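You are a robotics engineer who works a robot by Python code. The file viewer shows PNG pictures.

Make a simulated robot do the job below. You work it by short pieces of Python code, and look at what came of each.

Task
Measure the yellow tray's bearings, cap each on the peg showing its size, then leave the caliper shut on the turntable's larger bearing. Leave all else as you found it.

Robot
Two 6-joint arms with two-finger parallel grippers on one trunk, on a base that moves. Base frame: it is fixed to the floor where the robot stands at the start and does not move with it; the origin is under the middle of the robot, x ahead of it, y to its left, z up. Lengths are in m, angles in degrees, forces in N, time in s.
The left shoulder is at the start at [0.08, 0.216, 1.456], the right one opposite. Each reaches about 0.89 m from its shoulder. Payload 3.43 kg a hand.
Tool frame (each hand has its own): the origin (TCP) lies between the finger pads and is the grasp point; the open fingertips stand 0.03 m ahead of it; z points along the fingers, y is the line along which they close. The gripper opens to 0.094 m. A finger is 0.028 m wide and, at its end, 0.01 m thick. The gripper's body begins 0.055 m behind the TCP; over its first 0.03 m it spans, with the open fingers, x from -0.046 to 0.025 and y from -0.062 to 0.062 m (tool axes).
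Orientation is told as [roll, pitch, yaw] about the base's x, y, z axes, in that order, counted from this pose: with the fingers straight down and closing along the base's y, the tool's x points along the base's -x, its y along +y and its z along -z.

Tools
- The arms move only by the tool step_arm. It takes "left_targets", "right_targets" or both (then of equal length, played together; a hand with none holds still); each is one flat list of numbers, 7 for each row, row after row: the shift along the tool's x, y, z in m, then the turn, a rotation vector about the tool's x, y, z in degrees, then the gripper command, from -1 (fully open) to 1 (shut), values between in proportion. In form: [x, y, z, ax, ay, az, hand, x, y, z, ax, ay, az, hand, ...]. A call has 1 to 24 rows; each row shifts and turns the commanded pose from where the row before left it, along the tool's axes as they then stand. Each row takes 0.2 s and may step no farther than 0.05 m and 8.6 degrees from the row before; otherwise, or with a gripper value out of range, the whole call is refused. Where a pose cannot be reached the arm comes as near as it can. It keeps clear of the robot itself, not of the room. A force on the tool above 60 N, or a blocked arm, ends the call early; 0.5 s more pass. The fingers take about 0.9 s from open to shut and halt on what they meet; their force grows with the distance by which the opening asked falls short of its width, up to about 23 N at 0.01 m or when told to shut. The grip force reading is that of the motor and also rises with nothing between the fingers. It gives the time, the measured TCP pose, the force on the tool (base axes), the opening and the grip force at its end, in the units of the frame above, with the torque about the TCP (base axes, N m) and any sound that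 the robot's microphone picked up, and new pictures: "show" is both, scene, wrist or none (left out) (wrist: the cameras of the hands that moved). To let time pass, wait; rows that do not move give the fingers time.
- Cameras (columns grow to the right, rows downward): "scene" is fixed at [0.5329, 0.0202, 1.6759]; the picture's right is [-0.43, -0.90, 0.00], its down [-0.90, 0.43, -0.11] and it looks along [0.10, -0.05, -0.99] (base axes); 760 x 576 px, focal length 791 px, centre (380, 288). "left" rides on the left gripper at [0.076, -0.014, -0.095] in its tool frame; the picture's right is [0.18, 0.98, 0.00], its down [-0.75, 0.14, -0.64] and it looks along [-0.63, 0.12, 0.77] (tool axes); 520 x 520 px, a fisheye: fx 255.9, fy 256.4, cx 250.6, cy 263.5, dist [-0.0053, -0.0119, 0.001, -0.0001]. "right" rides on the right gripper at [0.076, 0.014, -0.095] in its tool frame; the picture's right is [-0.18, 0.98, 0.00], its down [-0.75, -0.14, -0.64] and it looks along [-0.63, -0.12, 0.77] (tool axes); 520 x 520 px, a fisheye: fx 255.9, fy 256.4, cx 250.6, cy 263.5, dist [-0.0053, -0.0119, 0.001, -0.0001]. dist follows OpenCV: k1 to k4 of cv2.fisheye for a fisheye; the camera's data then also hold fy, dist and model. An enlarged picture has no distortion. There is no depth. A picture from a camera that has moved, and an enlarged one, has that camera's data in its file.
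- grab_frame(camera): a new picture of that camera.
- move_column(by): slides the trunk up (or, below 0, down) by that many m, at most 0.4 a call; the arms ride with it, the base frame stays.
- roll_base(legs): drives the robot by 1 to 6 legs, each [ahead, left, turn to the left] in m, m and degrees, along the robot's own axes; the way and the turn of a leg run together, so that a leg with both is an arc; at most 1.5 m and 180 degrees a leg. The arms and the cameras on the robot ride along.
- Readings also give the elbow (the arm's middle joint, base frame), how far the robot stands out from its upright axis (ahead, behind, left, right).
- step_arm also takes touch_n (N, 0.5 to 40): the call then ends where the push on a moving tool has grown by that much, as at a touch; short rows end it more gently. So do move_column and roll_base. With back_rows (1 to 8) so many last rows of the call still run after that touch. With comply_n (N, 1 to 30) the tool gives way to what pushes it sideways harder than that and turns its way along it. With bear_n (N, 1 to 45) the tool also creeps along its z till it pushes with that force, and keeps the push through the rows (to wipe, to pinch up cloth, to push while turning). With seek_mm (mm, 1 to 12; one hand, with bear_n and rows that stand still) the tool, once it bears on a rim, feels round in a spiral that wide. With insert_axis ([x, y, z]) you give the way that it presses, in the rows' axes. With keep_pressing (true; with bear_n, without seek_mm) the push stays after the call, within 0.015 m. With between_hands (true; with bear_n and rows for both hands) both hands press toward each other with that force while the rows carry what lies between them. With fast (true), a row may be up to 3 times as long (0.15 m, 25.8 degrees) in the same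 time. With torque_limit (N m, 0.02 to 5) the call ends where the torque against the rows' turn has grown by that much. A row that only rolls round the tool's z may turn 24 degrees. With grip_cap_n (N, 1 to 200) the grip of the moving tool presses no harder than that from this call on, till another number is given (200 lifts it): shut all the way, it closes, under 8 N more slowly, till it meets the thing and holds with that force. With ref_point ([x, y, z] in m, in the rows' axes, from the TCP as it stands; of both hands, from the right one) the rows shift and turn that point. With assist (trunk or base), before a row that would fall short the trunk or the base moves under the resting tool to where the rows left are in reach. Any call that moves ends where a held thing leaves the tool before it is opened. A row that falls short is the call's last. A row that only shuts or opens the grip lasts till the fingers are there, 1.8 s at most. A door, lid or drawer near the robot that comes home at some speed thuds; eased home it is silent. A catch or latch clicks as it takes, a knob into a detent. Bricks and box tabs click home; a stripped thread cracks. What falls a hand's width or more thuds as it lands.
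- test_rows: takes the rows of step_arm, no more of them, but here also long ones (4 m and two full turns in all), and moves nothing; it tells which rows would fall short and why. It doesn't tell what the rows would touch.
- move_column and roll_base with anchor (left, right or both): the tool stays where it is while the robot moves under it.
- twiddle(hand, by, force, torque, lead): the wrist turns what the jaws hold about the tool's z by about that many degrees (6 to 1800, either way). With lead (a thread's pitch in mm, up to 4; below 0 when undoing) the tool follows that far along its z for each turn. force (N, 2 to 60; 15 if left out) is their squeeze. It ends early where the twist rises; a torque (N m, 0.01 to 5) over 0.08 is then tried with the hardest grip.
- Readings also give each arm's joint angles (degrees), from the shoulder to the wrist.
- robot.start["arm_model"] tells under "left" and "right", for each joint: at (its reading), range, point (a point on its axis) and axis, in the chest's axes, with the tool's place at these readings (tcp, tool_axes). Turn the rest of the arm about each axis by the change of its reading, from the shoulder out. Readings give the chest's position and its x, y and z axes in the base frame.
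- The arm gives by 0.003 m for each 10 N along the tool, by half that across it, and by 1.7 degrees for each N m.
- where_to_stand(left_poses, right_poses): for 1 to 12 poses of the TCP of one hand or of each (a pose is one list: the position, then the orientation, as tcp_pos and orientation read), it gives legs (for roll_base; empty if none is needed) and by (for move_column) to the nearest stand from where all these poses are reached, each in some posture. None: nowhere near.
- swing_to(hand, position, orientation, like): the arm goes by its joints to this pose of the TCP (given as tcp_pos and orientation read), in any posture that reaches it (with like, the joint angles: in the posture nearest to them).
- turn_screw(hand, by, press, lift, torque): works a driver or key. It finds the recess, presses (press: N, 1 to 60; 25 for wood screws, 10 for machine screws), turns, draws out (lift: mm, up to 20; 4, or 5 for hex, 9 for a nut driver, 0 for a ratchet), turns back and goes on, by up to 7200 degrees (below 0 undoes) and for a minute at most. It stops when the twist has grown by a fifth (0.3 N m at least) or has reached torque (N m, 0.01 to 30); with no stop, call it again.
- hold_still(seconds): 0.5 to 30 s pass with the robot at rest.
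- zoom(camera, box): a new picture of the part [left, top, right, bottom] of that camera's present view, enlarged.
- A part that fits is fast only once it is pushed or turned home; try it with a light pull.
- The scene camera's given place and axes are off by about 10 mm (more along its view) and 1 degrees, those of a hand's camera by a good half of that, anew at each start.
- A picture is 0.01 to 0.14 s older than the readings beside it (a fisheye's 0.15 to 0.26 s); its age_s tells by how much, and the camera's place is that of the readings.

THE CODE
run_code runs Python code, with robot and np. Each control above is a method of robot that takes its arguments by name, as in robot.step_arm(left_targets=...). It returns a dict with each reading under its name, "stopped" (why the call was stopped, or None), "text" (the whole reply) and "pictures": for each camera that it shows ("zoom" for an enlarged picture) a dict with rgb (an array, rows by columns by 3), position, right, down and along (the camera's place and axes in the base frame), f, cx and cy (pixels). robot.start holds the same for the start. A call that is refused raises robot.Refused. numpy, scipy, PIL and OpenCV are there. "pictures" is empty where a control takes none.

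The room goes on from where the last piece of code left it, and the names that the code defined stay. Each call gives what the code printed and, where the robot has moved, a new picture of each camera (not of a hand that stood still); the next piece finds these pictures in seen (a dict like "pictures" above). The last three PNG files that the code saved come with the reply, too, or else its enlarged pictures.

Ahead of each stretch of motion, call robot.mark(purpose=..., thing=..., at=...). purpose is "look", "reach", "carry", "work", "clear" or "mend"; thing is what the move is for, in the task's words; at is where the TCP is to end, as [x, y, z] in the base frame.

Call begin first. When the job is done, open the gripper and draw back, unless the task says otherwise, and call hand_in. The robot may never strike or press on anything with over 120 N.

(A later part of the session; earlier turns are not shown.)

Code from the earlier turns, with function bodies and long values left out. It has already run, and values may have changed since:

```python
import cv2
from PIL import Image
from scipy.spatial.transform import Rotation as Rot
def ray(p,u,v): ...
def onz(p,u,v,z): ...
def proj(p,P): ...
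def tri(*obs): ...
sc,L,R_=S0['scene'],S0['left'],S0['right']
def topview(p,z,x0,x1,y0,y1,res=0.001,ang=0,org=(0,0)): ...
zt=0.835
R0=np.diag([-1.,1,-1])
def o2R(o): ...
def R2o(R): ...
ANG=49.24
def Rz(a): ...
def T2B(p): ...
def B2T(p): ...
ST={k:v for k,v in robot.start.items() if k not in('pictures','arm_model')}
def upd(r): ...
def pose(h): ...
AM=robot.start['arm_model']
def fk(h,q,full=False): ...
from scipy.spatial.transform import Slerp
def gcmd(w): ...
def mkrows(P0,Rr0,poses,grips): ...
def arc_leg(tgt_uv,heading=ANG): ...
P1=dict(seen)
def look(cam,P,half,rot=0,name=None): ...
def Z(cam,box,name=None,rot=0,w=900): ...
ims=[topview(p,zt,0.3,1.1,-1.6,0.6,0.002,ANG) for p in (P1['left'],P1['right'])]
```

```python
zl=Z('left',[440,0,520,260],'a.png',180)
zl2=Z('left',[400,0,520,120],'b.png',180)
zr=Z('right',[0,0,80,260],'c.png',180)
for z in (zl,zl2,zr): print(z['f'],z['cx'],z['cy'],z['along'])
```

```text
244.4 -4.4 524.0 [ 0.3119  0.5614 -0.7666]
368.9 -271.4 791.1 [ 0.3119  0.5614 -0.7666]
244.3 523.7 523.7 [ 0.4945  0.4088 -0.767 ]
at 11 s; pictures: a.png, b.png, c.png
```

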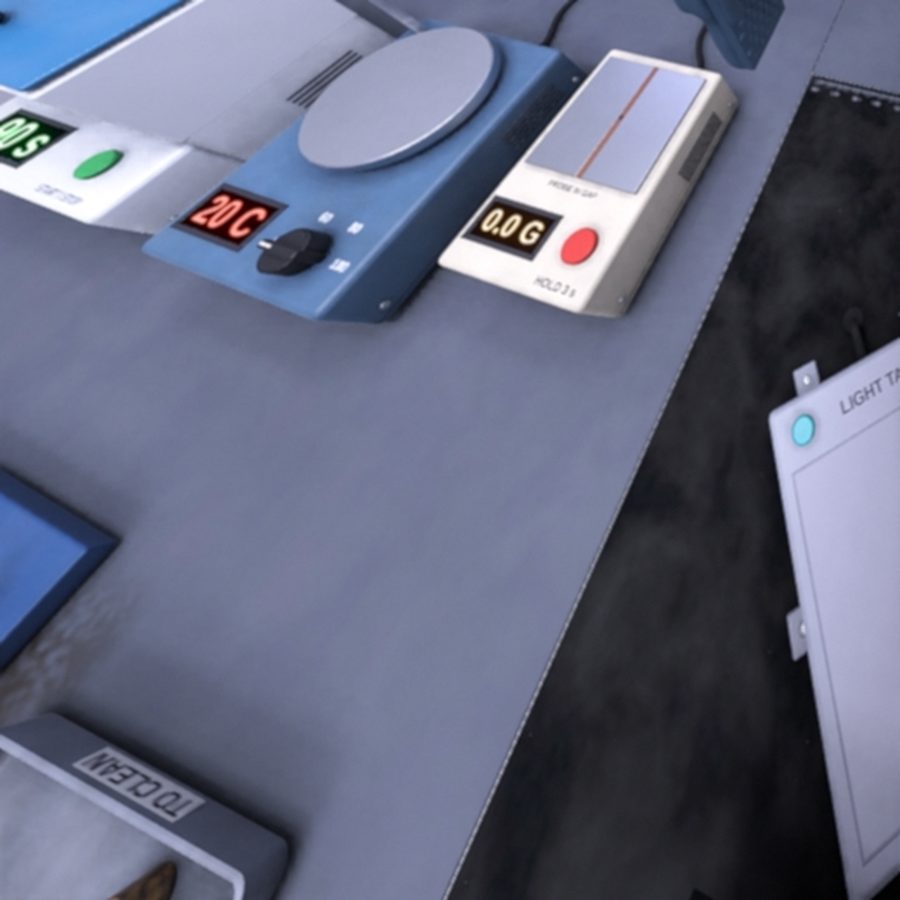

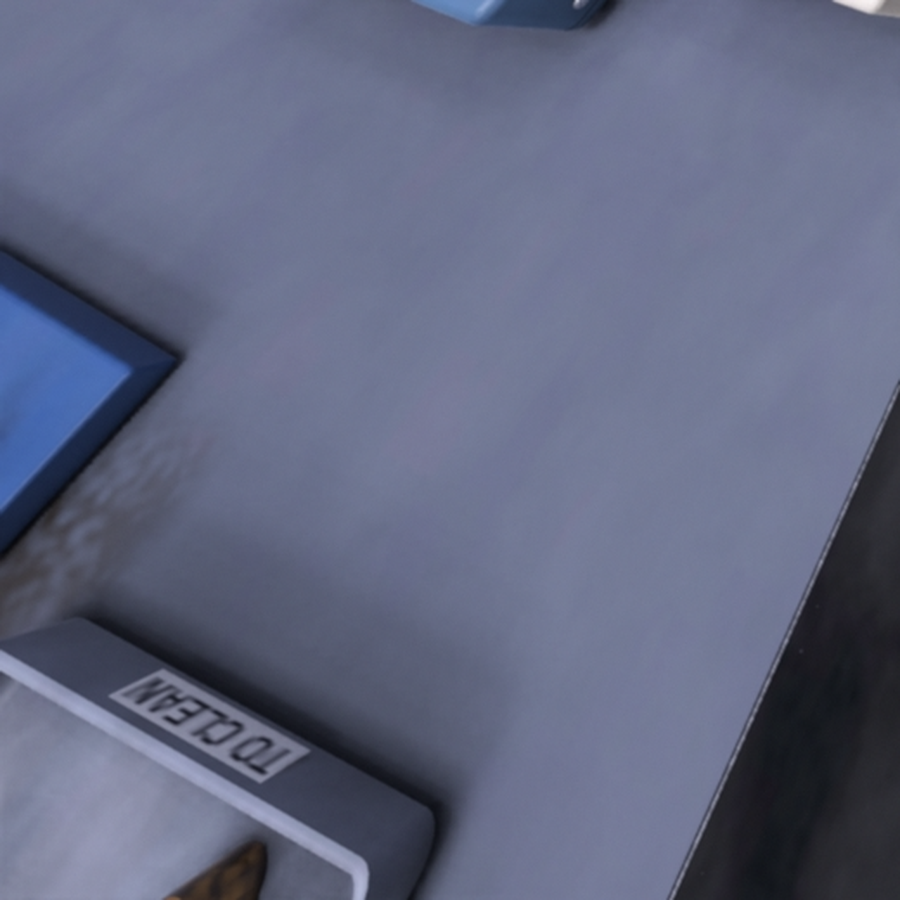

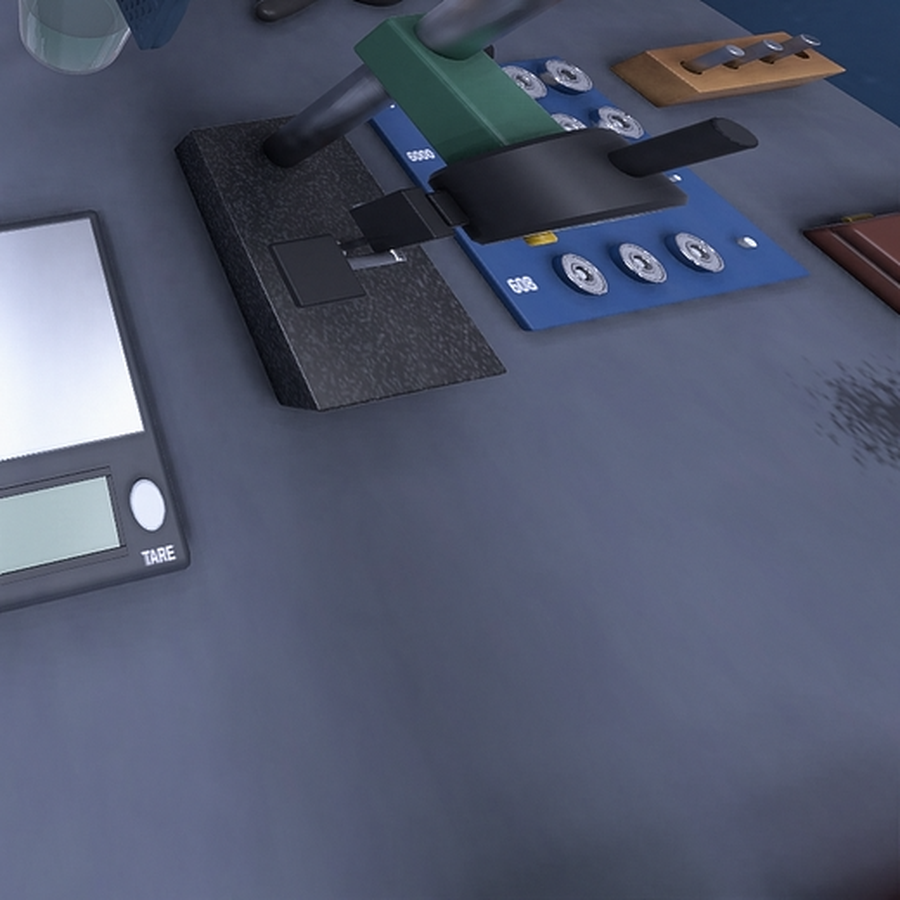

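```python
from scipy.optimize import least_squares
IDX=[0,1,3,4,5,6]
def chest():
    return np.array(ST['chest position'],float),np.array(ST['chest axes'],float).T
def ik(h,P,R,q0=None,ch=None):
    c,A=ch if ch is not None else chest()
    Pc=A.T@(np.asarray(P)-c); Rc=A.T@R
    q0=np.array(ST[h+'_joint angles'] if q0 is None else q0,float)
    rg=np.array(AM[h]['range'])[IDX]
    def f(x):
        q=np.zeros(7);q[IDX]=x
        p,r=fk(h,q)
        return np.r_[(p-Pc)*1000,Rot.from_matrix(r@Rc.T).as_rotvec()*300]
    s=least_squares(f,np.clip(q0[IDX],rg[:,0]+.01,rg[:,1]-.01),bounds=(rg[:,0],rg[:,1]),max_nfev=60)
    q=np.zeros(7);q[IDX]=s.x
    return q,float(np.linalg.norm(s.fun))
def Rt(yaw=0,lean=0,side=0):
    """tool orientation in table frame: yaw about up; lean>0 fingers point ahead (along yaw direction); side>0 fingers point left"""
    return Rz(ANG+yaw)@Rot.from_euler('y',-lean,degrees=True).as_matrix()@Rot.from_euler('x',side,degrees=True).as_matrix()@R0
def line(P0,Ra,P1,Rb,n=None,vs=0.04,ws=7.5):
    d=np.linalg.norm(P1-P0); a=np.degrees(Rot.from_matrix(Ra.T@Rb).magnitude())
    n=n or max(1,int(np.ceil(max(d/vs,a/ws))))
    sl=Slerp([0,1],Rot.from_matrix([Ra,Rb]))
    return [(P0+(P1-P0)*t,sl(t).as_matrix()) for t in np.arange(1,n+1)/n]
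P,R=pose('left')
tg=T2B([0.66,-0.27,1.10]);Rg=Rt(75,30)
for p,r_ in line(P,R,tg,Rg): 
    q,e=ik('left',p,r_); print(q.round(0),round(e,1))
print(robot.test_rows(left_targets=mkrows(P,R,line(P,R,tg,Rg),[-1]*24))['text'])
```

```text
[   0.   29.    0.   88.   -2. -115.    5.] 0.0
[   1.   27.    0.   92.   -4. -115.   10.] 0.0
[   1.   25.    0.   95.   -7. -114.   15.] 0.0
[   2.   24.    0.   98.  -10. -114.   20.] 0.0
[   2.   22.    0.  101.  -12. -113.   25.] 0.0
[   3.   21.    0.  103.  -15. -113.   30.] 0.0
[   3.   20.    0.  105.  -18. -112.   34.] 0.0
[   4.   19.    0.  106.  -21. -112.   39.] 0.0
[   4.   18.    0.  107.  -24. -112.   44.] 0.0
[   5.   17.    0.  108.  -27. -111.   49.] 0.0
[   5.   17.    0.  109.  -30. -111.   54.] 0.0
every row is in reach
at 11 s; pictures: scene
```

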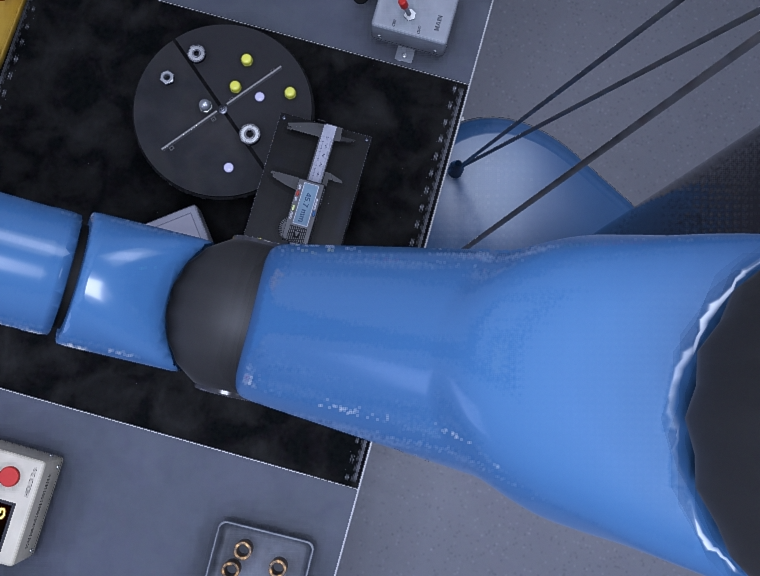

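```python
def fl(p): return [float(x) for x in p]
P,R=pose('left')
tg=T2B([0.67,-0.24,1.13]);Rg=Rt(85,45)
robot.mark(purpose='look',thing='pegs',at=fl(tg))
r=upd(robot.step_arm(left_targets=mkrows(P,R,line(P,R,tg,Rg),[-1]*24)))
print(r['text'])
```

```text
time_s: 13.7
left_tcp_pos: [0.6172, 0.351, 1.1277]
left_orientation: [0.3, -44.9, 134.2]
left_wrist_force: [-0.7, 0.4, 0.6]
left_torque: [-0.01, 0.03, 0.0]
left_finger_gap: 0.0938
left_gripper_force: 0.1
left_joint angles: [3.4, 19.9, 0.0, 103.9, -46.9, -107.7, 59.2]
left_elbow: [0.5488, 0.0189, 1.1266]
right_tcp_pos: [1.1339, -0.013, 1.0518]
right_orientation: [0.0, 0.0, 50.2]
right_wrist_force: [-0.2, 0.8, -0.3]
right_torque: [-0.04, -0.03, -0.01]
right_finger_gap: 0.094
right_gripper_force: 0.1
right_joint angles: [3.4, 28.3, 0.0, 86.9, 0.0, -115.2, -3.4]
right_elbow: [0.9279, -0.232, 1.1526]
left joints allow a turn about the tool's z of: [230.0, -110.0]
the right wrist leant on something, up to 7 N
trunk travel left (down, up): [-0.788, 0.052]
robot x, y, heading: [0.5718, -0.3087, 50.3]
stands out: [0.632, 0.402, 0.422, 0.322]
chest position: [0.5701, -0.3065, 1.4563]
chest axes: [[0.6395, 0.7688, 0.0002], [-0.7688, 0.6395, 0.0], [-0.0002, -0.0001, 1.0]]
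stops so far: 1
at 14 s; pictures: scene, left
```

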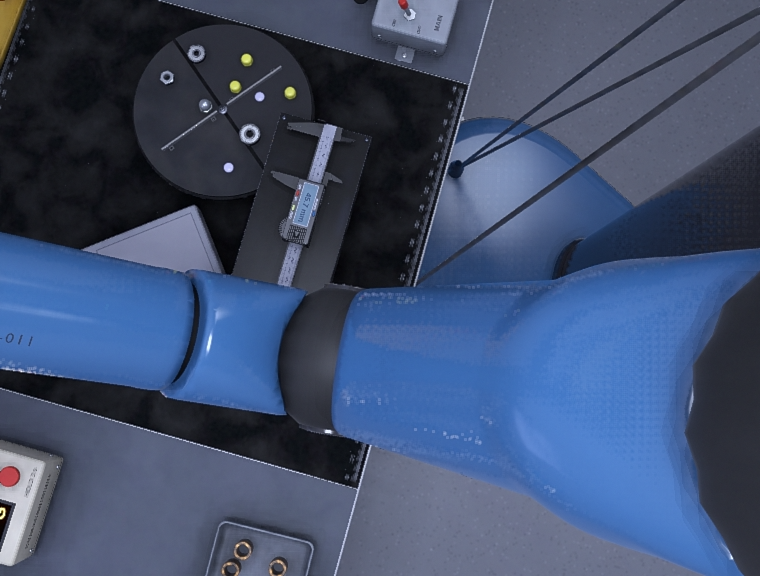

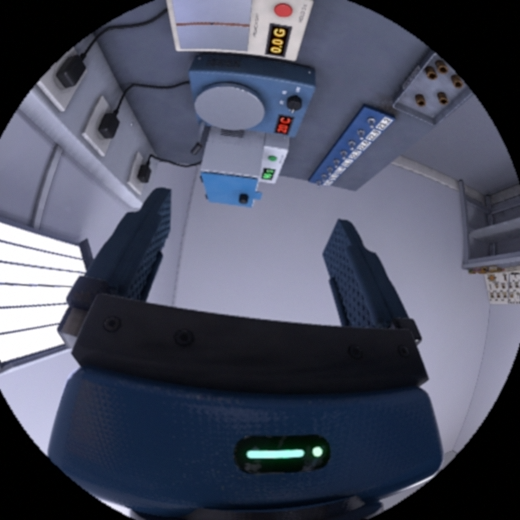

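```python
P2=dict(seen)
zp=Z('left',[300,95,405,195],'a.png',180)
zp2=Z('left',[345,98,400,153],'b.png',180)
zp3=Z('left',[305,140,360,195],'c.png',180)
```

```text
at 14 s; pictures: a.png, b.png, c.png
```

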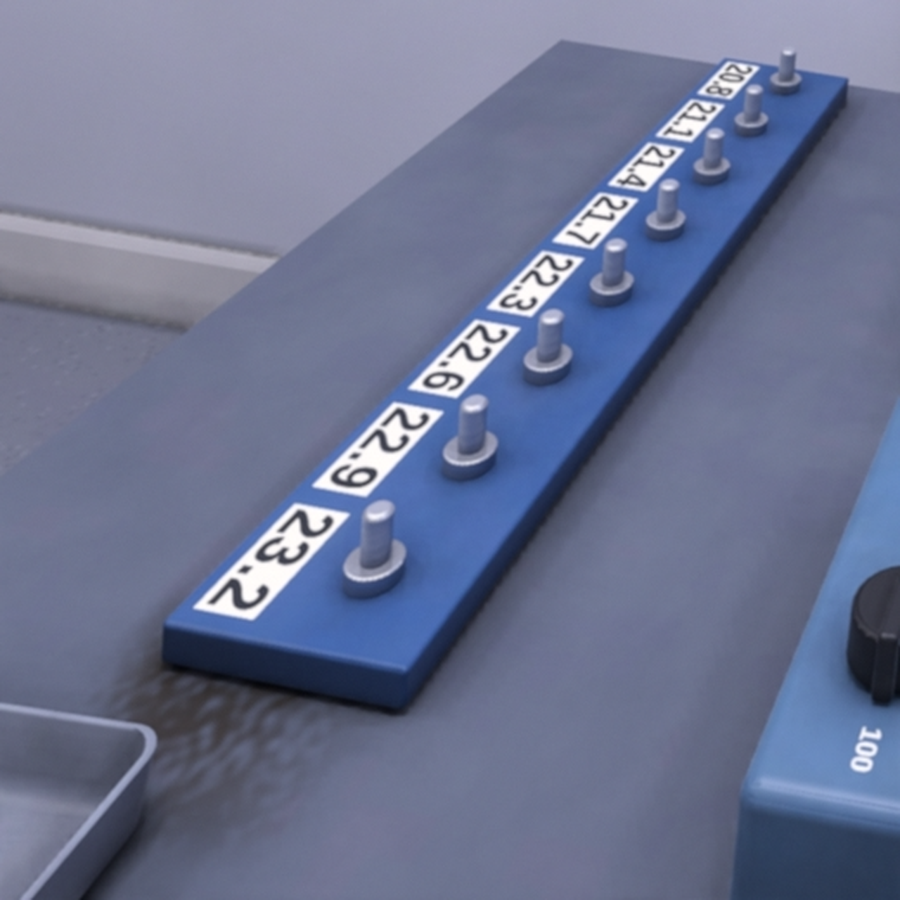

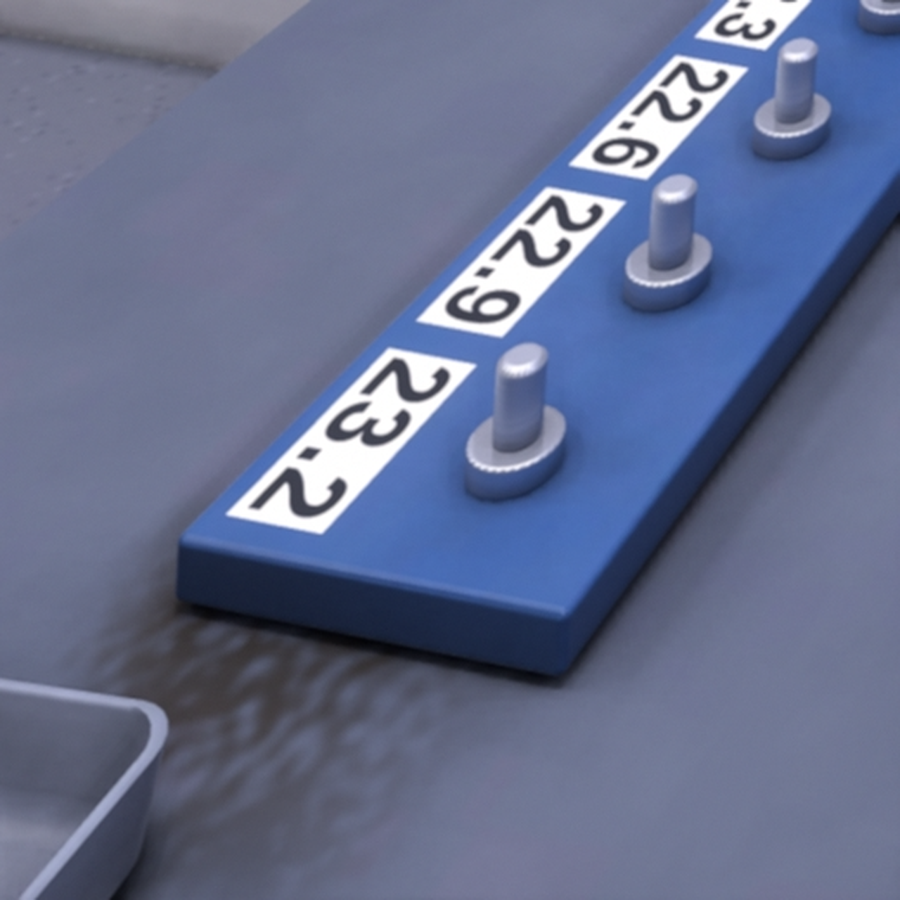

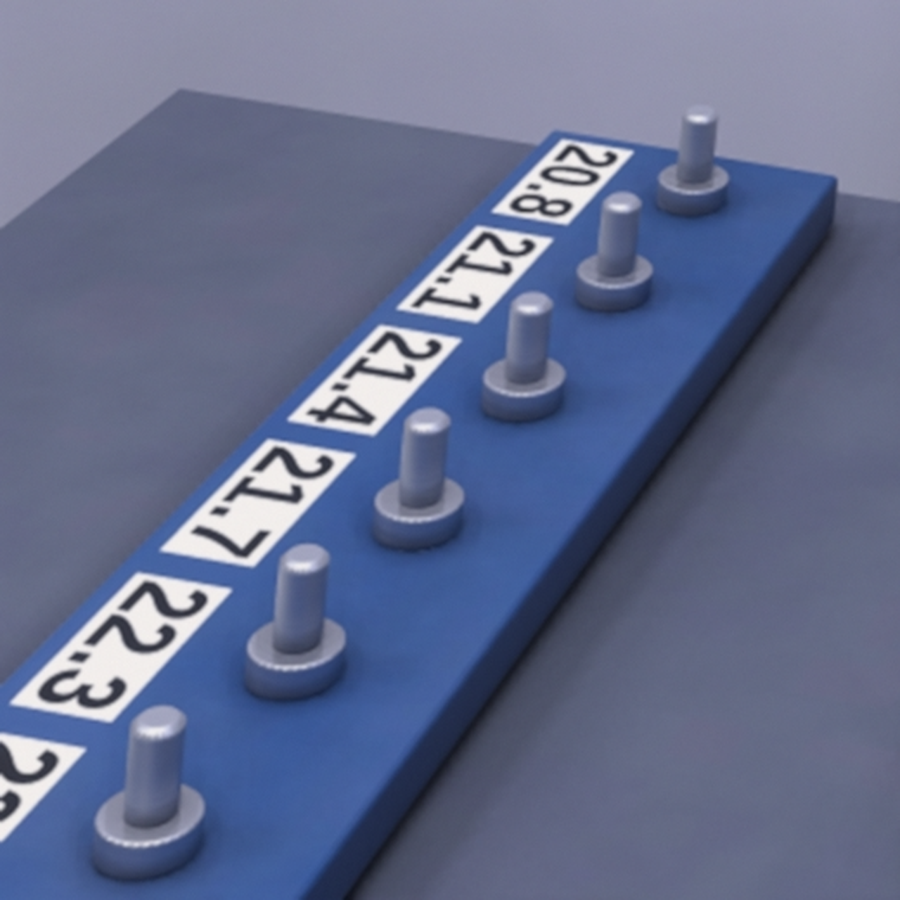

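```python
L1,R1,L2=P1['left'],P1['right'],P2['left']
def tb(o): return B2T(o[0]),o[1]
print('tray brg far-left',tb(tri((L1,217,256),(R1,471,243),(L,321,306))))
print('tray brg near-left',tb(tri((L1,227,227),(R1,481,217),(L,312,300))))
print('nut',tb(tri((L1,85,59),(R1,411,75),(sc,167,77))))
print('mat far-left corner',tb(tri((L1,306,213),(L,327,273))))
print('gauss btn',tb(tri((L1,406,142),(L,366,178),(L2,284,10),(P2['scene'],9,476))))
x,y,h=ST['robot x, y, heading']
for z_ in (0.2,0.3,0.4):
    print(z_,[Rz(-h)@(onz(sc,u,v,z_)-np.array([x,y,0])) for u,v in [(457,168),(556,265),(580,240)]])
for k,(u,v) in enumerate([(376,512),(474,404),(551,317),(616,245),(669,185),(715,134),(754,90),(788,52)]):
    print(k,B2T(onz(zp,519-u*520/900,519-v*520/900,0.85)))
Z('scene',[420,60,760,320],'a.png')
Z('scene',[255,105,365,190],'b.png',w=1100)
Z('scene',[260,170,345,255],'c.png',w=1100)
```

```text
tray brg far-left (array([ 0.9508, -0.4216,  0.7961]), [0.0069, 0.0143, 0.016])
tray brg near-left (array([ 0.886 , -0.4174,  0.8069]), [0.004, 0.0055, 0.0028])
nut (array([ 0.6471, -0.6453,  0.8489]), [0.0157, 0.0112, 0.0219])
mat far-left corner (array([ 0.7892, -0.3338,  0.8682]), [0.0131, 0.0131])
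gauss btn (array([ 0.6738, -0.2153,  0.8653]), [0.0107, 0.0072, 0.0093, 0.027])
0.2 [array([ 0.1806, -0.1768,  0.2   ]), array([-0.0434, -0.0401,  0.2   ]), array([-0.077 , -0.0976,  0.2   ])]
0.3 [array([ 0.1838, -0.1486,  0.3   ]), array([-0.025 , -0.0211,  0.3   ]), array([-0.0563, -0.0747,  0.3   ])]
0.4 [array([ 0.1871, -0.1204,  0.4   ]), array([-0.0066, -0.0021,  0.4   ]), array([-0.0357, -0.0518,  0.4   ])]
0 [ 0.4845 -0.0347  0.85  ]
1 [0.4863 0.0083 0.85  ]
2 [0.4875 0.0511 0.85  ]
3 [0.4891 0.0941 0.85  ]
4 [0.4903 0.1366 0.85  ]
5 [0.4918 0.1792 0.85  ]
6 [0.4931 0.2217 0.85  ]
7 [0.4945 0.2639 0.85  ]
at 14 s; pictures: a.png, b.png, c.png
```

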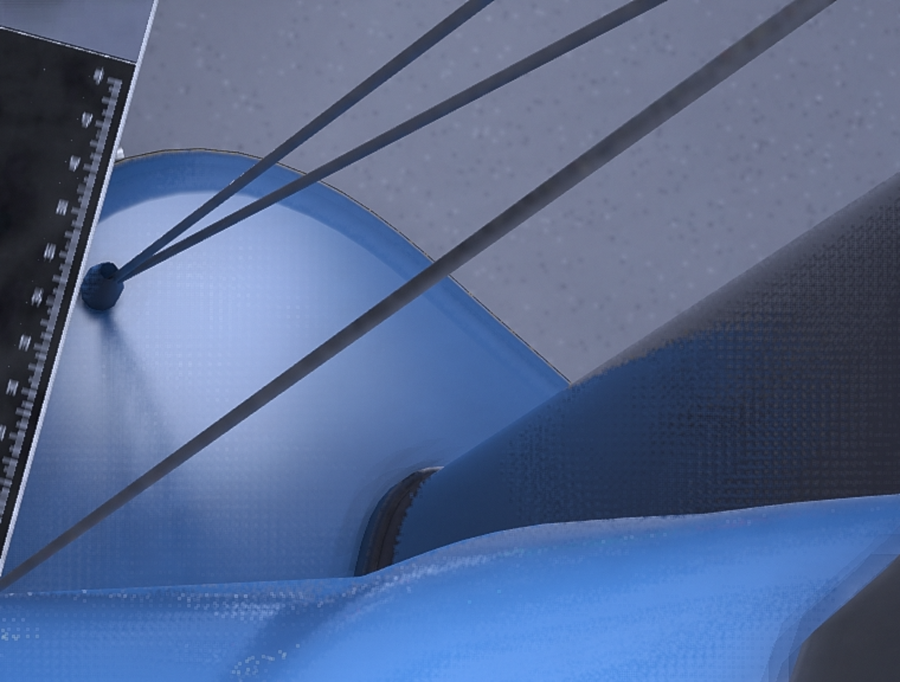

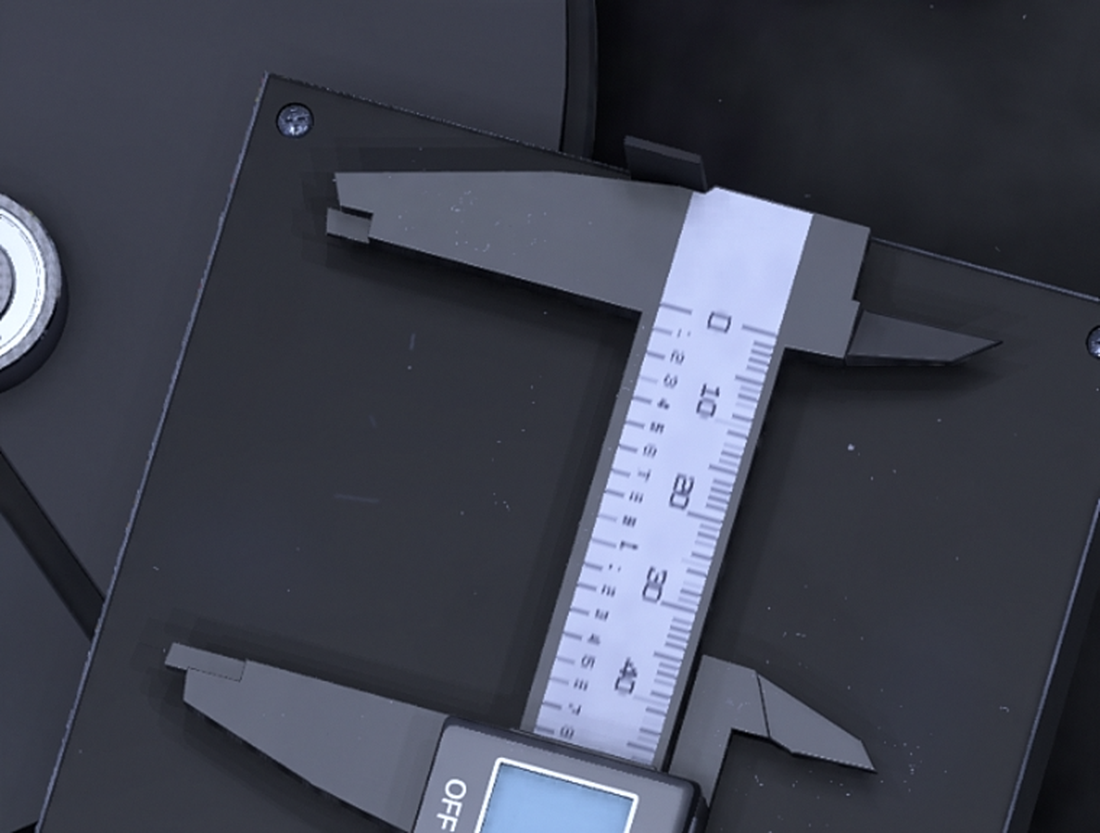

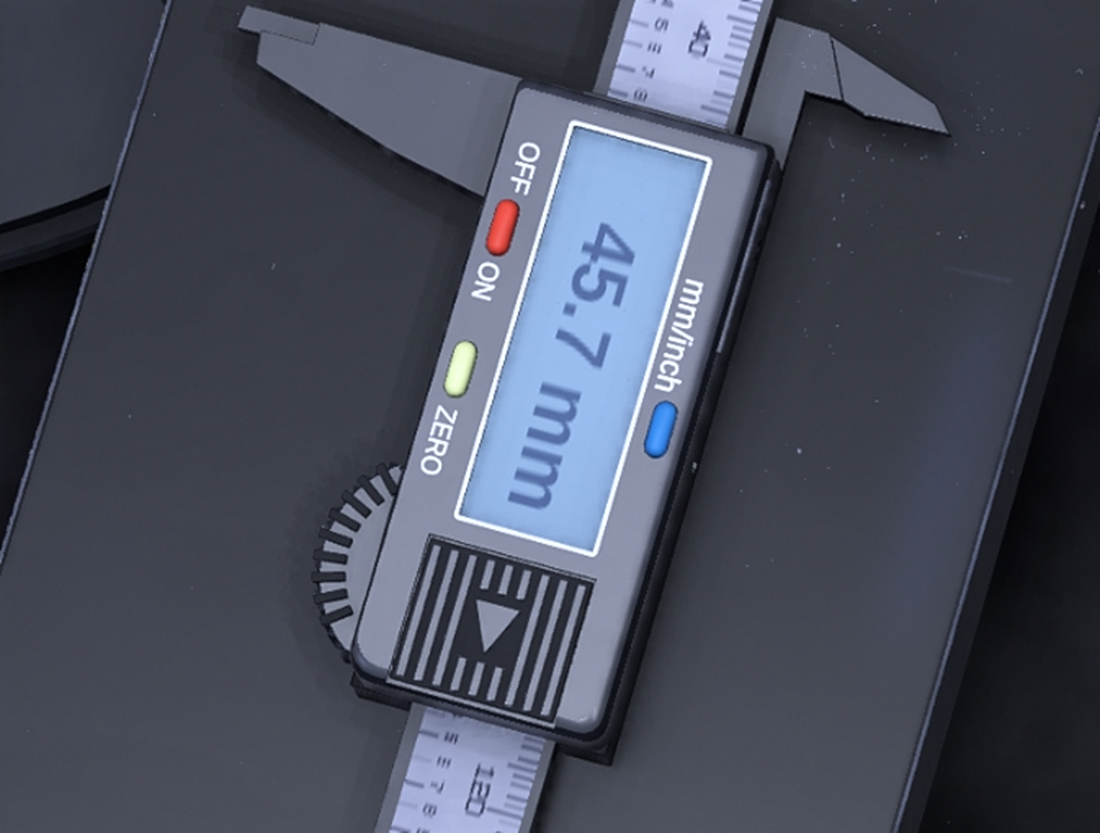

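```python
def ps(uvz,R): return fl(T2B(uvz))+fl(R2o(R))
def stand(**k):
    r=robot.where_to_stand(**k); print({a:b for a,b in r.items() if a not in('pictures','text')}, r['text'][:400])
print(ST['robot x, y, heading'])
stand(left_poses=[ps([0.95,-0.42,0.845],Rt())])
stand(left_poses=[ps([1.02,-0.42,0.845],Rt())])
stand(left_poses=[ps([0.95,-0.42,0.845],Rt()),ps([0.52,-0.62,0.95],Rt(90))])
stand(right_poses=[ps([0.95,-0.42,0.845],Rt()),ps([0.95,-0.72,0.845],Rt()),ps([0.52,-0.62,0.95],Rt(90))])
```

```text
[0.5718, -0.3087, 50.3]
{'stopped': None, 'legs': [[0.0, 0.0, -60.0]], 'by': -0.3} legs: [[0.0, 0.0, -60.0]]
by: -0.3
{'stopped': None, 'legs': None, 'by': None} legs: None
by: None
{'stopped': None, 'legs': None, 'by': None} legs: None
by: None
{'stopped': None, 'legs': None, 'by': None} legs: None
by: None
at 14 s; pictures: scene
```

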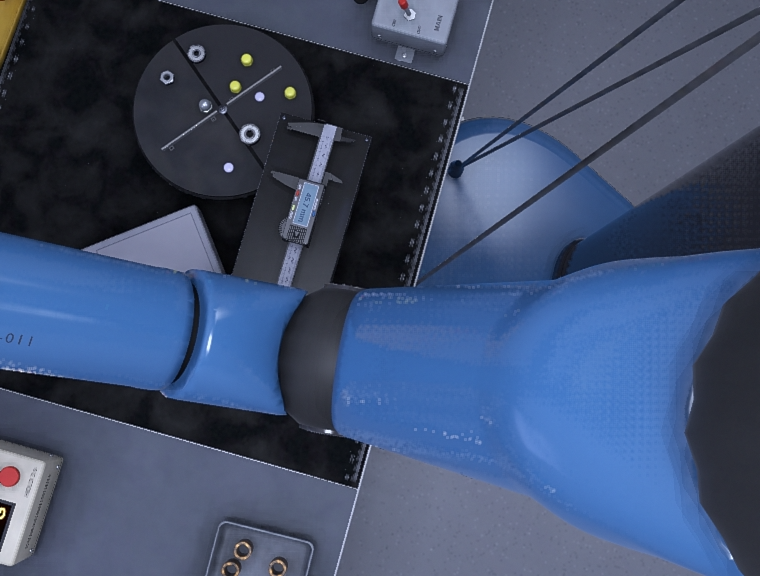

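```python
def stand(**k):
    r=robot.where_to_stand(**k); return r['legs'],r['by']
for u in (0.82,0.86,0.90,0.94,0.98):
    print(u,stand(left_poses=[ps([u,-0.42,0.845],Rt())],right_poses=[ps([u,-0.84,0.845],Rt())]))
for u in (0.9,0.94,0.97,1.0):
    print('L',u,stand(left_poses=[ps([u,-0.6,0.845],Rt())]),'R',stand(right_poses=[ps([u,-0.6,0.845],Rt())]))
x,y,h=ST['robot x, y, heading']
def rb(p): return Rz(-h)@(p-np.array([x,y,0]))
for uv in [(850,-30),(680,0),(420,283),(457,168)]:
    o,d=ray(sc,*uv); o=rb(o); d=Rz(-h)@d
    print(uv,[ (o+d*(z_-o[2])/d[2]).round(3) for z_ in (0.3,0.6,0.8,1.0,1.2)])
```

```text
0.82 ([[0.075, 0.075, 0.0]], -0.2)
0.86 ([[0.075, 0.075, 0.0]], -0.2)
0.9 (None, None)
0.94 (None, None)
0.98 (None, None)
L 0.9 ([[0.0, 0.0, -60.0]], -0.2) R ([[0.0, 0.0, 60.0]], -0.2)
L 0.94 ([[0.0, 0.0, -60.0]], -0.2) R ([[0.0, 0.0, 60.0]], -0.2)
L 0.97 ([[0.0, 0.0, -60.0]], -0.3) R ([[0.0, 0.0, 60.0]], -0.3)
L 1.0 (None, None) R (None, None)
(850, -30) [array([-0.428, -0.683,  0.3  ]), array([-0.285, -0.482,  0.6  ]), array([-0.19 , -0.348,  0.8  ]), array([-0.094, -0.213,  1.   ]), array([ 0.001, -0.079,  1.2  ])]
(680, 0) [array([-0.138, -0.552,  0.3  ]), array([-0.058, -0.379,  0.6  ]), array([-0.005, -0.264,  0.8  ]), array([ 0.048, -0.149,  1.   ]), array([ 0.102, -0.034,  1.2  ])]
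(420, 283) [array([0.199, 0.067, 0.3  ]), array([0.205, 0.105, 0.6  ]), array([0.21, 0.13, 0.8 ]), array([0.214, 0.155, 1.   ]), array([0.218, 0.18 , 1.2  ])]
(457, 168) [array([ 0.184, -0.149,  0.3  ]), array([ 0.194, -0.064,  0.6  ]), array([ 0.2  , -0.007,  0.8  ]), array([0.206, 0.049, 1.   ]), array([0.213, 0.106, 1.2  ])]
at 14 s; pictures: scene
```

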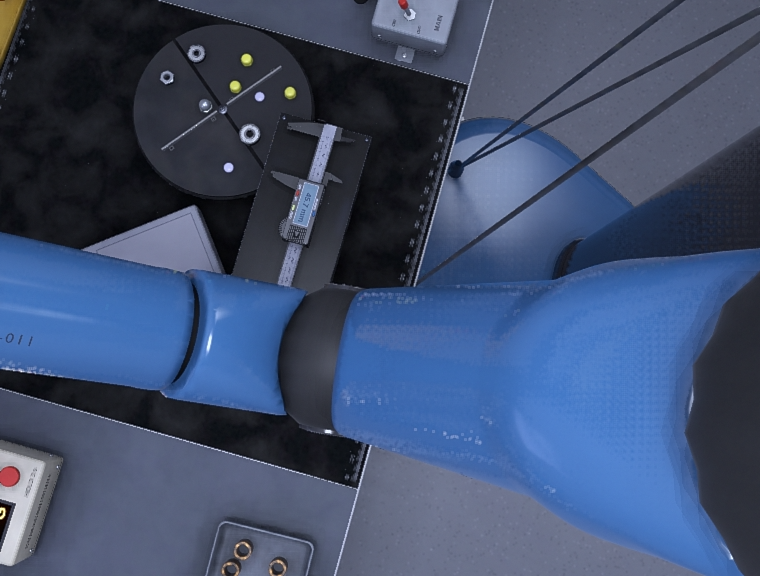

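```python
def show(p,box,name,sc_=4,pts=None):
    im=Image.fromarray(p['rgb']).crop(box).resize(((box[2]-box[0])*sc_,(box[3]-box[1])*sc_),Image.BICUBIC); im.save(name)
def blobs(p,kind):
    hsv=cv2.cvtColor(p['rgb'],cv2.COLOR_RGB2HSV).astype(int)
    if kind=='red': m=((hsv[...,0]<6)|(hsv[...,0]>170))&(hsv[...,1]>120)&(hsv[...,2]>70)
    n,lab,st,ce=cv2.connectedComponentsWithStats(m.astype(np.uint8))
    return [(round(c[0]+.5,1),round(c[1]+.5,1),s[4]) for c,s in zip(ce[1:],st[1:]) if s[4]>12]
print(blobs(L1,'red'));print(blobs(R1,'red'))
print('far-left',tb(tri((L1,217,256),(R1,471,243))))
print('near-left',tb(tri((L1,227,227),(R1,481,217))))
print('nut',tb(tri((L1,85,59),(R1,411,75))))
print('mat far right',tb(tri((L1,53,170),(R1,337,196))))
print('gauss btn',tb(tri((L1,406,142),(L2,284,10))))
show(L1,(40,150,260,280),'a.png');show(R1,(330,170,520,280),'b.png',5)
```

```text
[(np.float64(406.2), np.float64(142.8), np.int32(114)), (np.float64(497.9), np.float64(182.1), np.int32(131)), (np.float64(66.9), np.float64(188.4), np.int32(39)), (np.float64(69.4), np.float64(209.8), np.int32(35)), (np.float64(79.7), np.float64(226.4), np.int32(29)), (np.float64(199.0), np.float64(237.9), np.int32(49)), (np.float64(178.9), np.float64(248.9), np.int32(42))]
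[(np.float64(265.9), np.float64(31.6), np.int32(128)), (np.float64(455.1), np.float64(206.7), np.int32(31)), (np.float64(364.5), np.float64(213.0), np.int32(41)), (np.float64(465.1), np.float64(232.1), np.int32(27)), (np.float64(422.1), np.float64(242.2), np.int32(36)), (np.float64(408.7), np.float64(244.8), np.int32(32)), (np.float64(450.6), np.float64(245.9), np.int32(25))]
far-left (array([ 0.9472, -0.4286,  0.8122]), [0.0055, 0.0055])
near-left (array([ 0.8845, -0.42  ,  0.811 ]), [0.0042, 0.0042])
nut (array([ 0.6364, -0.6502,  0.8386]), [0.0058, 0.0058])
mat far right (array([ 0.8233, -0.7521,  0.7998]), [0.0073, 0.0073])
gauss btn (array([ 0.6673, -0.2169,  0.853 ]), [0.0, 0.0])
at 14 s; pictures: a.png, b.png
```

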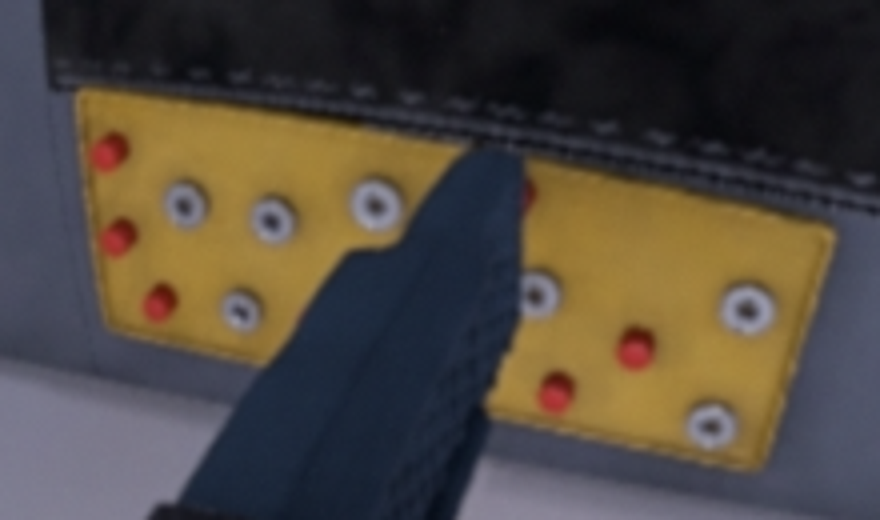

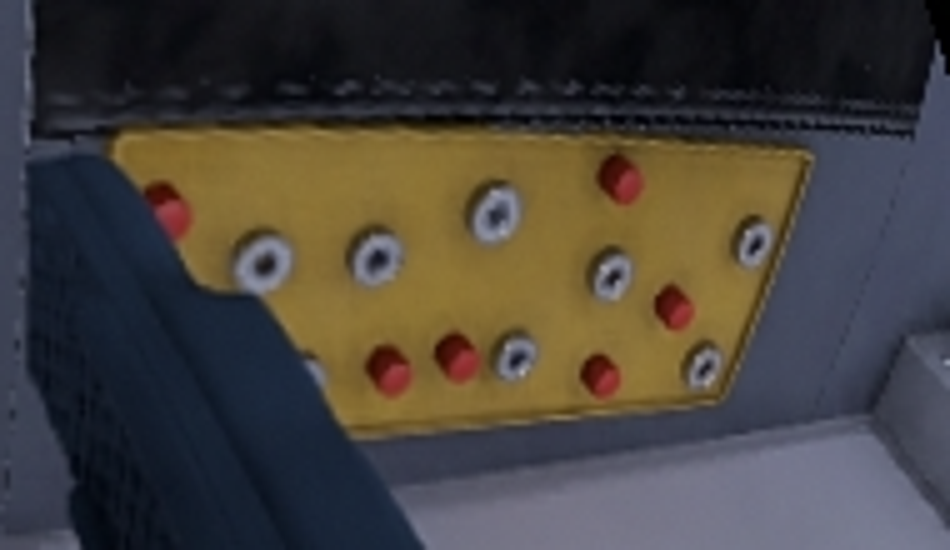

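```python
def f4(p): return np.round(p,4)
BR=[B2T(onz(L1,40+u/4,150+v/4,0.811)) for u,v in [(186,205),(273,220),(375,205),(241,311),(535,295),(748,309),(712,426)]]
BRr=[B2T(onz(R1,330+u/5,170+v/5,0.811)) for u,v in [(263,261),(377,258),(495,213),(515,357),(610,275),(753,242),(703,365)]]
print(np.array(BR),np.array(BRr))
print([f4(B2T(onz(L1,u,v,0.812))) for u,v,_ in blobs(L1,'red')[2:]])
print([f4(B2T(onz(R1,u,v,0.812))) for u,v,_ in blobs(R1,'red')[1:]])
print('nut scene',B2T(onz(sc,167,77,0.8386)))
for nm,uv in dict(fixjaw_root=(319,136.2),fixjaw_tip=(287.8,128.3),movjaw_tip=(272,169.5),slider=(300,210),bigbrg=(249.5,133.5)).items(): print(nm,B2T(onz(sc,*uv,0.872 if nm!='bigbrg' else 0.838)))
for k,(u,v) in enumerate([(376,512),(474,404),(551,317),(616,245),(669,185),(715,134),(754,90),(788,52)]):
    print(k,B2T(onz(zp,520-u*520/900,520-v*520/900,0.835)))
```

```text
[[ 0.8669 -0.6694  0.811 ]
 [ 0.8697 -0.6245  0.811 ]
 [ 0.8571 -0.5756  0.811 ]
 [ 0.9185 -0.6474  0.811 ]
 [ 0.889  -0.5064  0.811 ]
 [ 0.88   -0.4197  0.811 ]
 [ 0.9419 -0.4264  0.811 ]] [[ 0.8813 -0.6722  0.811 ]
 [ 0.8848 -0.6254  0.811 ]
 [ 0.8706 -0.5754  0.811 ]
 [ 0.9368 -0.5467  0.811 ]
 [ 0.9026 -0.5057  0.811 ]
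 [ 0.893  -0.4171  0.811 ]
 [ 0.9555 -0.4243  0.811 ]]
[array([ 0.8443, -0.7097,  0.812 ]), array([ 0.8875, -0.712 ,  0.812 ]), array([ 0.9212, -0.6942,  0.812 ]), array([ 0.9084, -0.4625,  0.812 ]), array([ 0.9379, -0.4958,  0.812 ])]
[array([ 0.8612, -0.5114,  0.812 ]), array([ 0.8596, -0.7083,  0.812 ]), array([ 0.923 , -0.4584,  0.812 ]), array([ 0.9344, -0.5759,  0.812 ]), array([ 0.9363, -0.6074,  0.812 ]), array([ 0.9541, -0.4914,  0.812 ])]
nut scene [ 0.6732 -0.6438  0.8386]
fixjaw_root [ 0.4891 -0.6135  0.872 ]
fixjaw_tip [ 0.5229 -0.6132  0.872 ]
movjaw_tip [ 0.5268 -0.5665  0.872 ]
slider [ 0.4871 -0.5329  0.872 ]
bigbrg [ 0.5683 -0.6062  0.838 ]
0 [ 0.474  -0.0175  0.835 ]
1 [0.4758 0.0278 0.835 ]
2 [0.4769 0.0729 0.835 ]
3 [0.4786 0.1182 0.835 ]
4 [0.4797 0.1631 0.835 ]
5 [0.4813 0.2081 0.835 ]
6 [0.4825 0.253  0.835 ]
7 [0.4839 0.2975 0.835 ]
at 14 s; pictures: none, as the robot has not moved
```

```python
BRG=[(0.874,-0.671),(0.877,-0.625),(0.864,-0.5755),(0.925,-0.648),(0.930,-0.547),(0.896,-0.506),(0.8865,-0.418),(0.949,-0.425)]
CAP=[(0.852,-0.709),(0.894,-0.712),(0.928,-0.694),(0.915,-0.460),(0.946,-0.494),(0.854,-0.511),(0.928,-0.576),(0.930,-0.607)]
PEG=[(0.474+0.0014*k,-0.0175+0.045*k) for k in range(8)]
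def chs(u,v,hd,zs): return (T2B([u,v,zs]),Rz(ANG+hd))
def ev(u,v,hd,zs,tg):
    out=[]
    sh=np.array([u,v,0])+Rz(hd)@np.array([0.0795,-0.2156,0])
    for (tu,tv,tz,yaw) in tg:
        az=np.degrees(np.arctan2(tv-sh[1],tu-sh[0]))
        q,e=ik('right',T2B([tu,tv,tz]),Rt(az if yaw is None else yaw),q0=[hd-az,20,0,80,0,-100,0],ch=chs(u,v,hd,zs))
        out.append((q[0].round(0),q[1].round(0),q[3].round(0),q[5].round(0),round(e,0)))
    return sh,np.array(out)
tg=[(0.925,-0.648,0.833,None),(0.949,-0.425,0.833,None),(0.864,-0.5755,0.88,None),(0.485,-0.60,0.90,-90),(0.485,-0.60,0.94,-90),(0.455,-0.53,0.93,-90),(0.474,-0.0175,0.89,None),(0.478,0.1175,0.85,None)]
for s in [(0.175,-0.35,42,1.38),(0.175,-0.37,45,1.39),(0.17,-0.33,40,1.37)]:
    print(s,*ev(*s,tg),sep='\n')
print('shelf foot',B2T(onz(L2,459,180,0)),'wall',B2T(onz(L2,400,160,0)),B2T(onz(L2,440,178,0)))
Z('left',[380,130,520,310],'a.png',180)
```

```text
(0.175, -0.35, 42, 1.38)
[ 0.3783 -0.457   0.    ]
[[  61.   44.   34.  -77.    0.]
 [  39.   41.   39.  -80.    0.]
 [  56.   24.   77. -100.    0.]
 [  95.  -28.  136. -108.    0.]
 [  95.  -26.  142. -115.    4.]
 [  86.  -41.  147. -106.    0.]
 [ -36.   16.   90. -106.    0.]
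 [ -38.   43.   38.  -81.    0.]]
(0.175, -0.37, 45, 1.39)
[ 0.3837 -0.4662  0.    ]
[[  64.   42.   35.  -77.    0.]
 [  41.   40.   38.  -78.    0.]
 [  58.   23.   77.  -99.    0.]
 [  98.  -30.  135. -105.    0.]
 [  98.  -28.  141. -113.    0.]
 [  87.  -43.  146. -103.    0.]
 [ -34.   17.   87. -104.    0.]
 [ -36.   49.   26.  -74.    0.]]
(0.17, -0.33, 40, 1.37)
[ 0.3695 -0.4441  0.    ]
[[  60.   48.   27.  -75.    0.]
 [  38.   43.   37.  -80.    0.]
 [  55.   26.   75. -101.    0.]
 [  93.  -24.  136. -111.    0.]
 [  93.  -24.  141. -115.   14.]
 [  85.  -37.  147. -110.    3.]
 [ -36.   14.   94. -109.    0.]
 [ -39.   39.   47.  -86.    0.]]
shelf foot [-1.1474  1.1187  0.    ] wall [-0.4718  1.1863  0.    ] [-0.9703  1.2185  0.    ]
at 14 s; pictures: a.png
```

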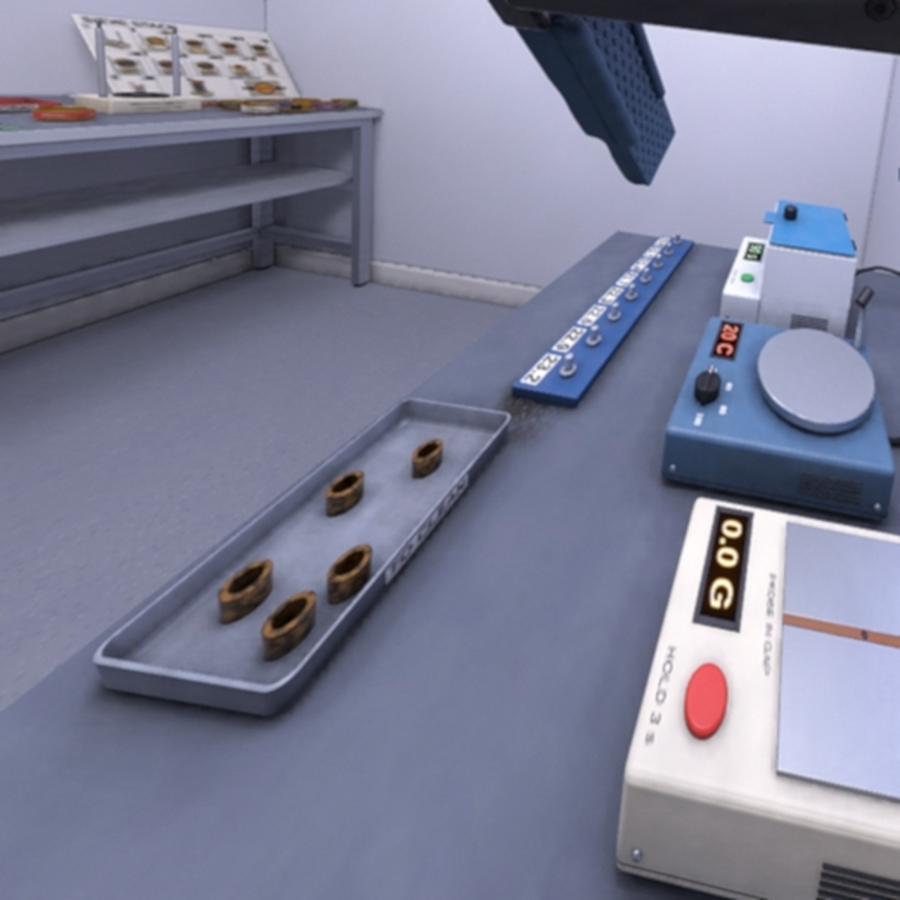

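```python
za=Z('left',[380,130,520,310])
def unrot(u,v,w=900): return 520-u*520/w,520-v*520/w
for uv in [(0,710),(410,390),(617,232),(700,245)]: print(B2T(onz(za,*unrot(*uv),0.80)))
print('centrifuge top',tri((za,*unrot(790,212)),(L2,243,198)))
def relpose(P,R,u,v,hd,zs):
    c0,A0=chs(u,v,hd,zs); c,A=chest()
    return c+A@(A0.T@(P-c0)),A@A0.T@R
def testposes(h,poses):
    P,R=pose(h)
    return robot.test_rows(**{h+'_targets':mkrows(P,R,poses,[-1]*len(poses))})['text']
st=(0.16,-0.313,42,1.42)
wp=[(0.75,-0.42,0.99,0),(0.62,-0.55,0.96,-45),(0.485,-0.60,0.945,-90),(0.485,-0.60,0.90,-90),(0.485,-0.60,0.93,-90),(0.455,-0.54,0.93,-90),(0.455,-0.54,0.905,-90)]
print(testposes('right',[relpose(T2B(w[:3]),Rt(w[3]),*st) for w in wp]))
print(ev(*st,wp))
```

```text
[ 0.3349 -0.2308  0.8   ]
[ 0.3355 -0.0472  0.8   ]
[0.3449 0.3423 0.8   ]
[0.5183 0.3385 0.8   ]
centrifuge top (array([0.7117, 0.2755, 1.1425]), [0.0, 0.0])
right hand would fall short: row 1, 2, 3, 4, 5, 6, 7 (row 1: joint 5 at its end (1 is at the shoulder); short by 0.313 m and 41.0 degrees; no clear posture reaches the last pose from here; it does with the base 0.0 m ahead and 0.2 to the left; with assist the robot looks for a place from which the rows are in reach)
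(array([ 0.3633, -0.42  ,  0.    ]), array([[  42.,    7.,  111., -115.,   21.],
       [  69.,   -9.,  124., -115.,    6.],
       [  98.,  -20.,  132., -112.,    0.],
       [  98.,  -22.,  125., -103.,    0.],
       [  98.,  -21.,  130., -109.,    0.],
       [  95.,  -33.,  137., -104.,    0.],
       [  95.,  -33.,  132.,  -99.,    0.]]))
at 14 s; pictures: scene, 059_zoom.png
```

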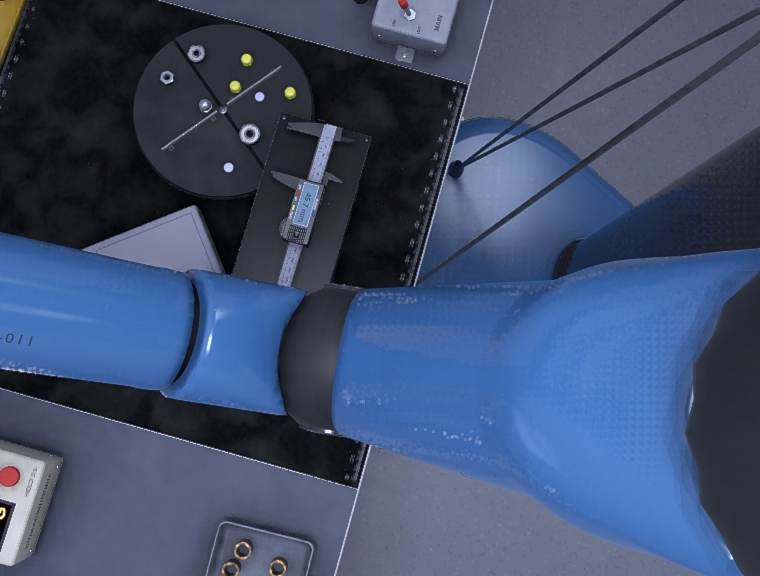

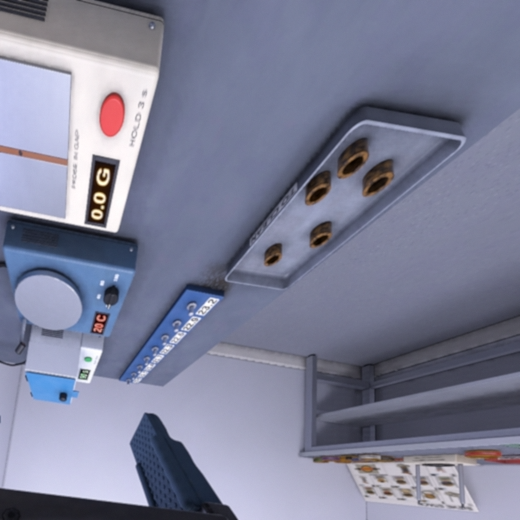

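```python
def rpose(d,az,z,yaw):
    c,A=chest()
    p=np.array([0.0795+d*np.cos(np.radians(az)),-0.2156+d*np.sin(np.radians(az)),z])
    return c+A@p,A@Rz(yaw)@R0
for az in (-95,-80,-60):
    w=[rpose(0.5,0,-0.51,0),rpose(0.45,az/2,-0.51,az/2),rpose(0.4,az,-0.51,az)]+[rpose(d,az,-0.51,az-35) for d in (0.35,0.3,0.27,0.24,0.21,0.18,0.15,0.12)]
    print(az,testposes('right',w))
```

```text
-95 right hand would fall short: row 7, 8, 9, 10, 11 (row 7: the arm would meet the robot's body; short by 0.026 m and 0.0 degrees; no clear posture reaches the last pose from here; it does with the base 0.0 m ahead and -0.1 to the left; it does with the tool turned by [-17.0, -25.0, 0.0] degrees about the base axes; with assist the robot looks for a place from which the rows are in reach)
-80 right hand would fall short: row 7, 8, 9, 10, 11 (row 7: the arm would meet the robot's body; short by 0.026 m and 0.0 degrees; no clear posture reaches the last pose from here; it does with the base 0.0 m ahead and 0.2 to the left; it does with the tool turned by [-10.0, -28.0, 0.0] degrees about the base axes; with assist the robot looks for a place from which the rows are in reach)
-60 right hand would fall short: row 7, 8, 9, 10, 11 (row 7: the arm would meet the robot's body; short by 0.033 m and 0.0 degrees; no clear posture reaches the last pose from here; it does with the base -0.071 m ahead and -0.071 to the left; it does with the tool turned by [0.0, -30.0, 0.0] degrees about the base axes; with assist the robot looks for a place from which the rows are in reach)
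at 14 s; pictures: scene
```

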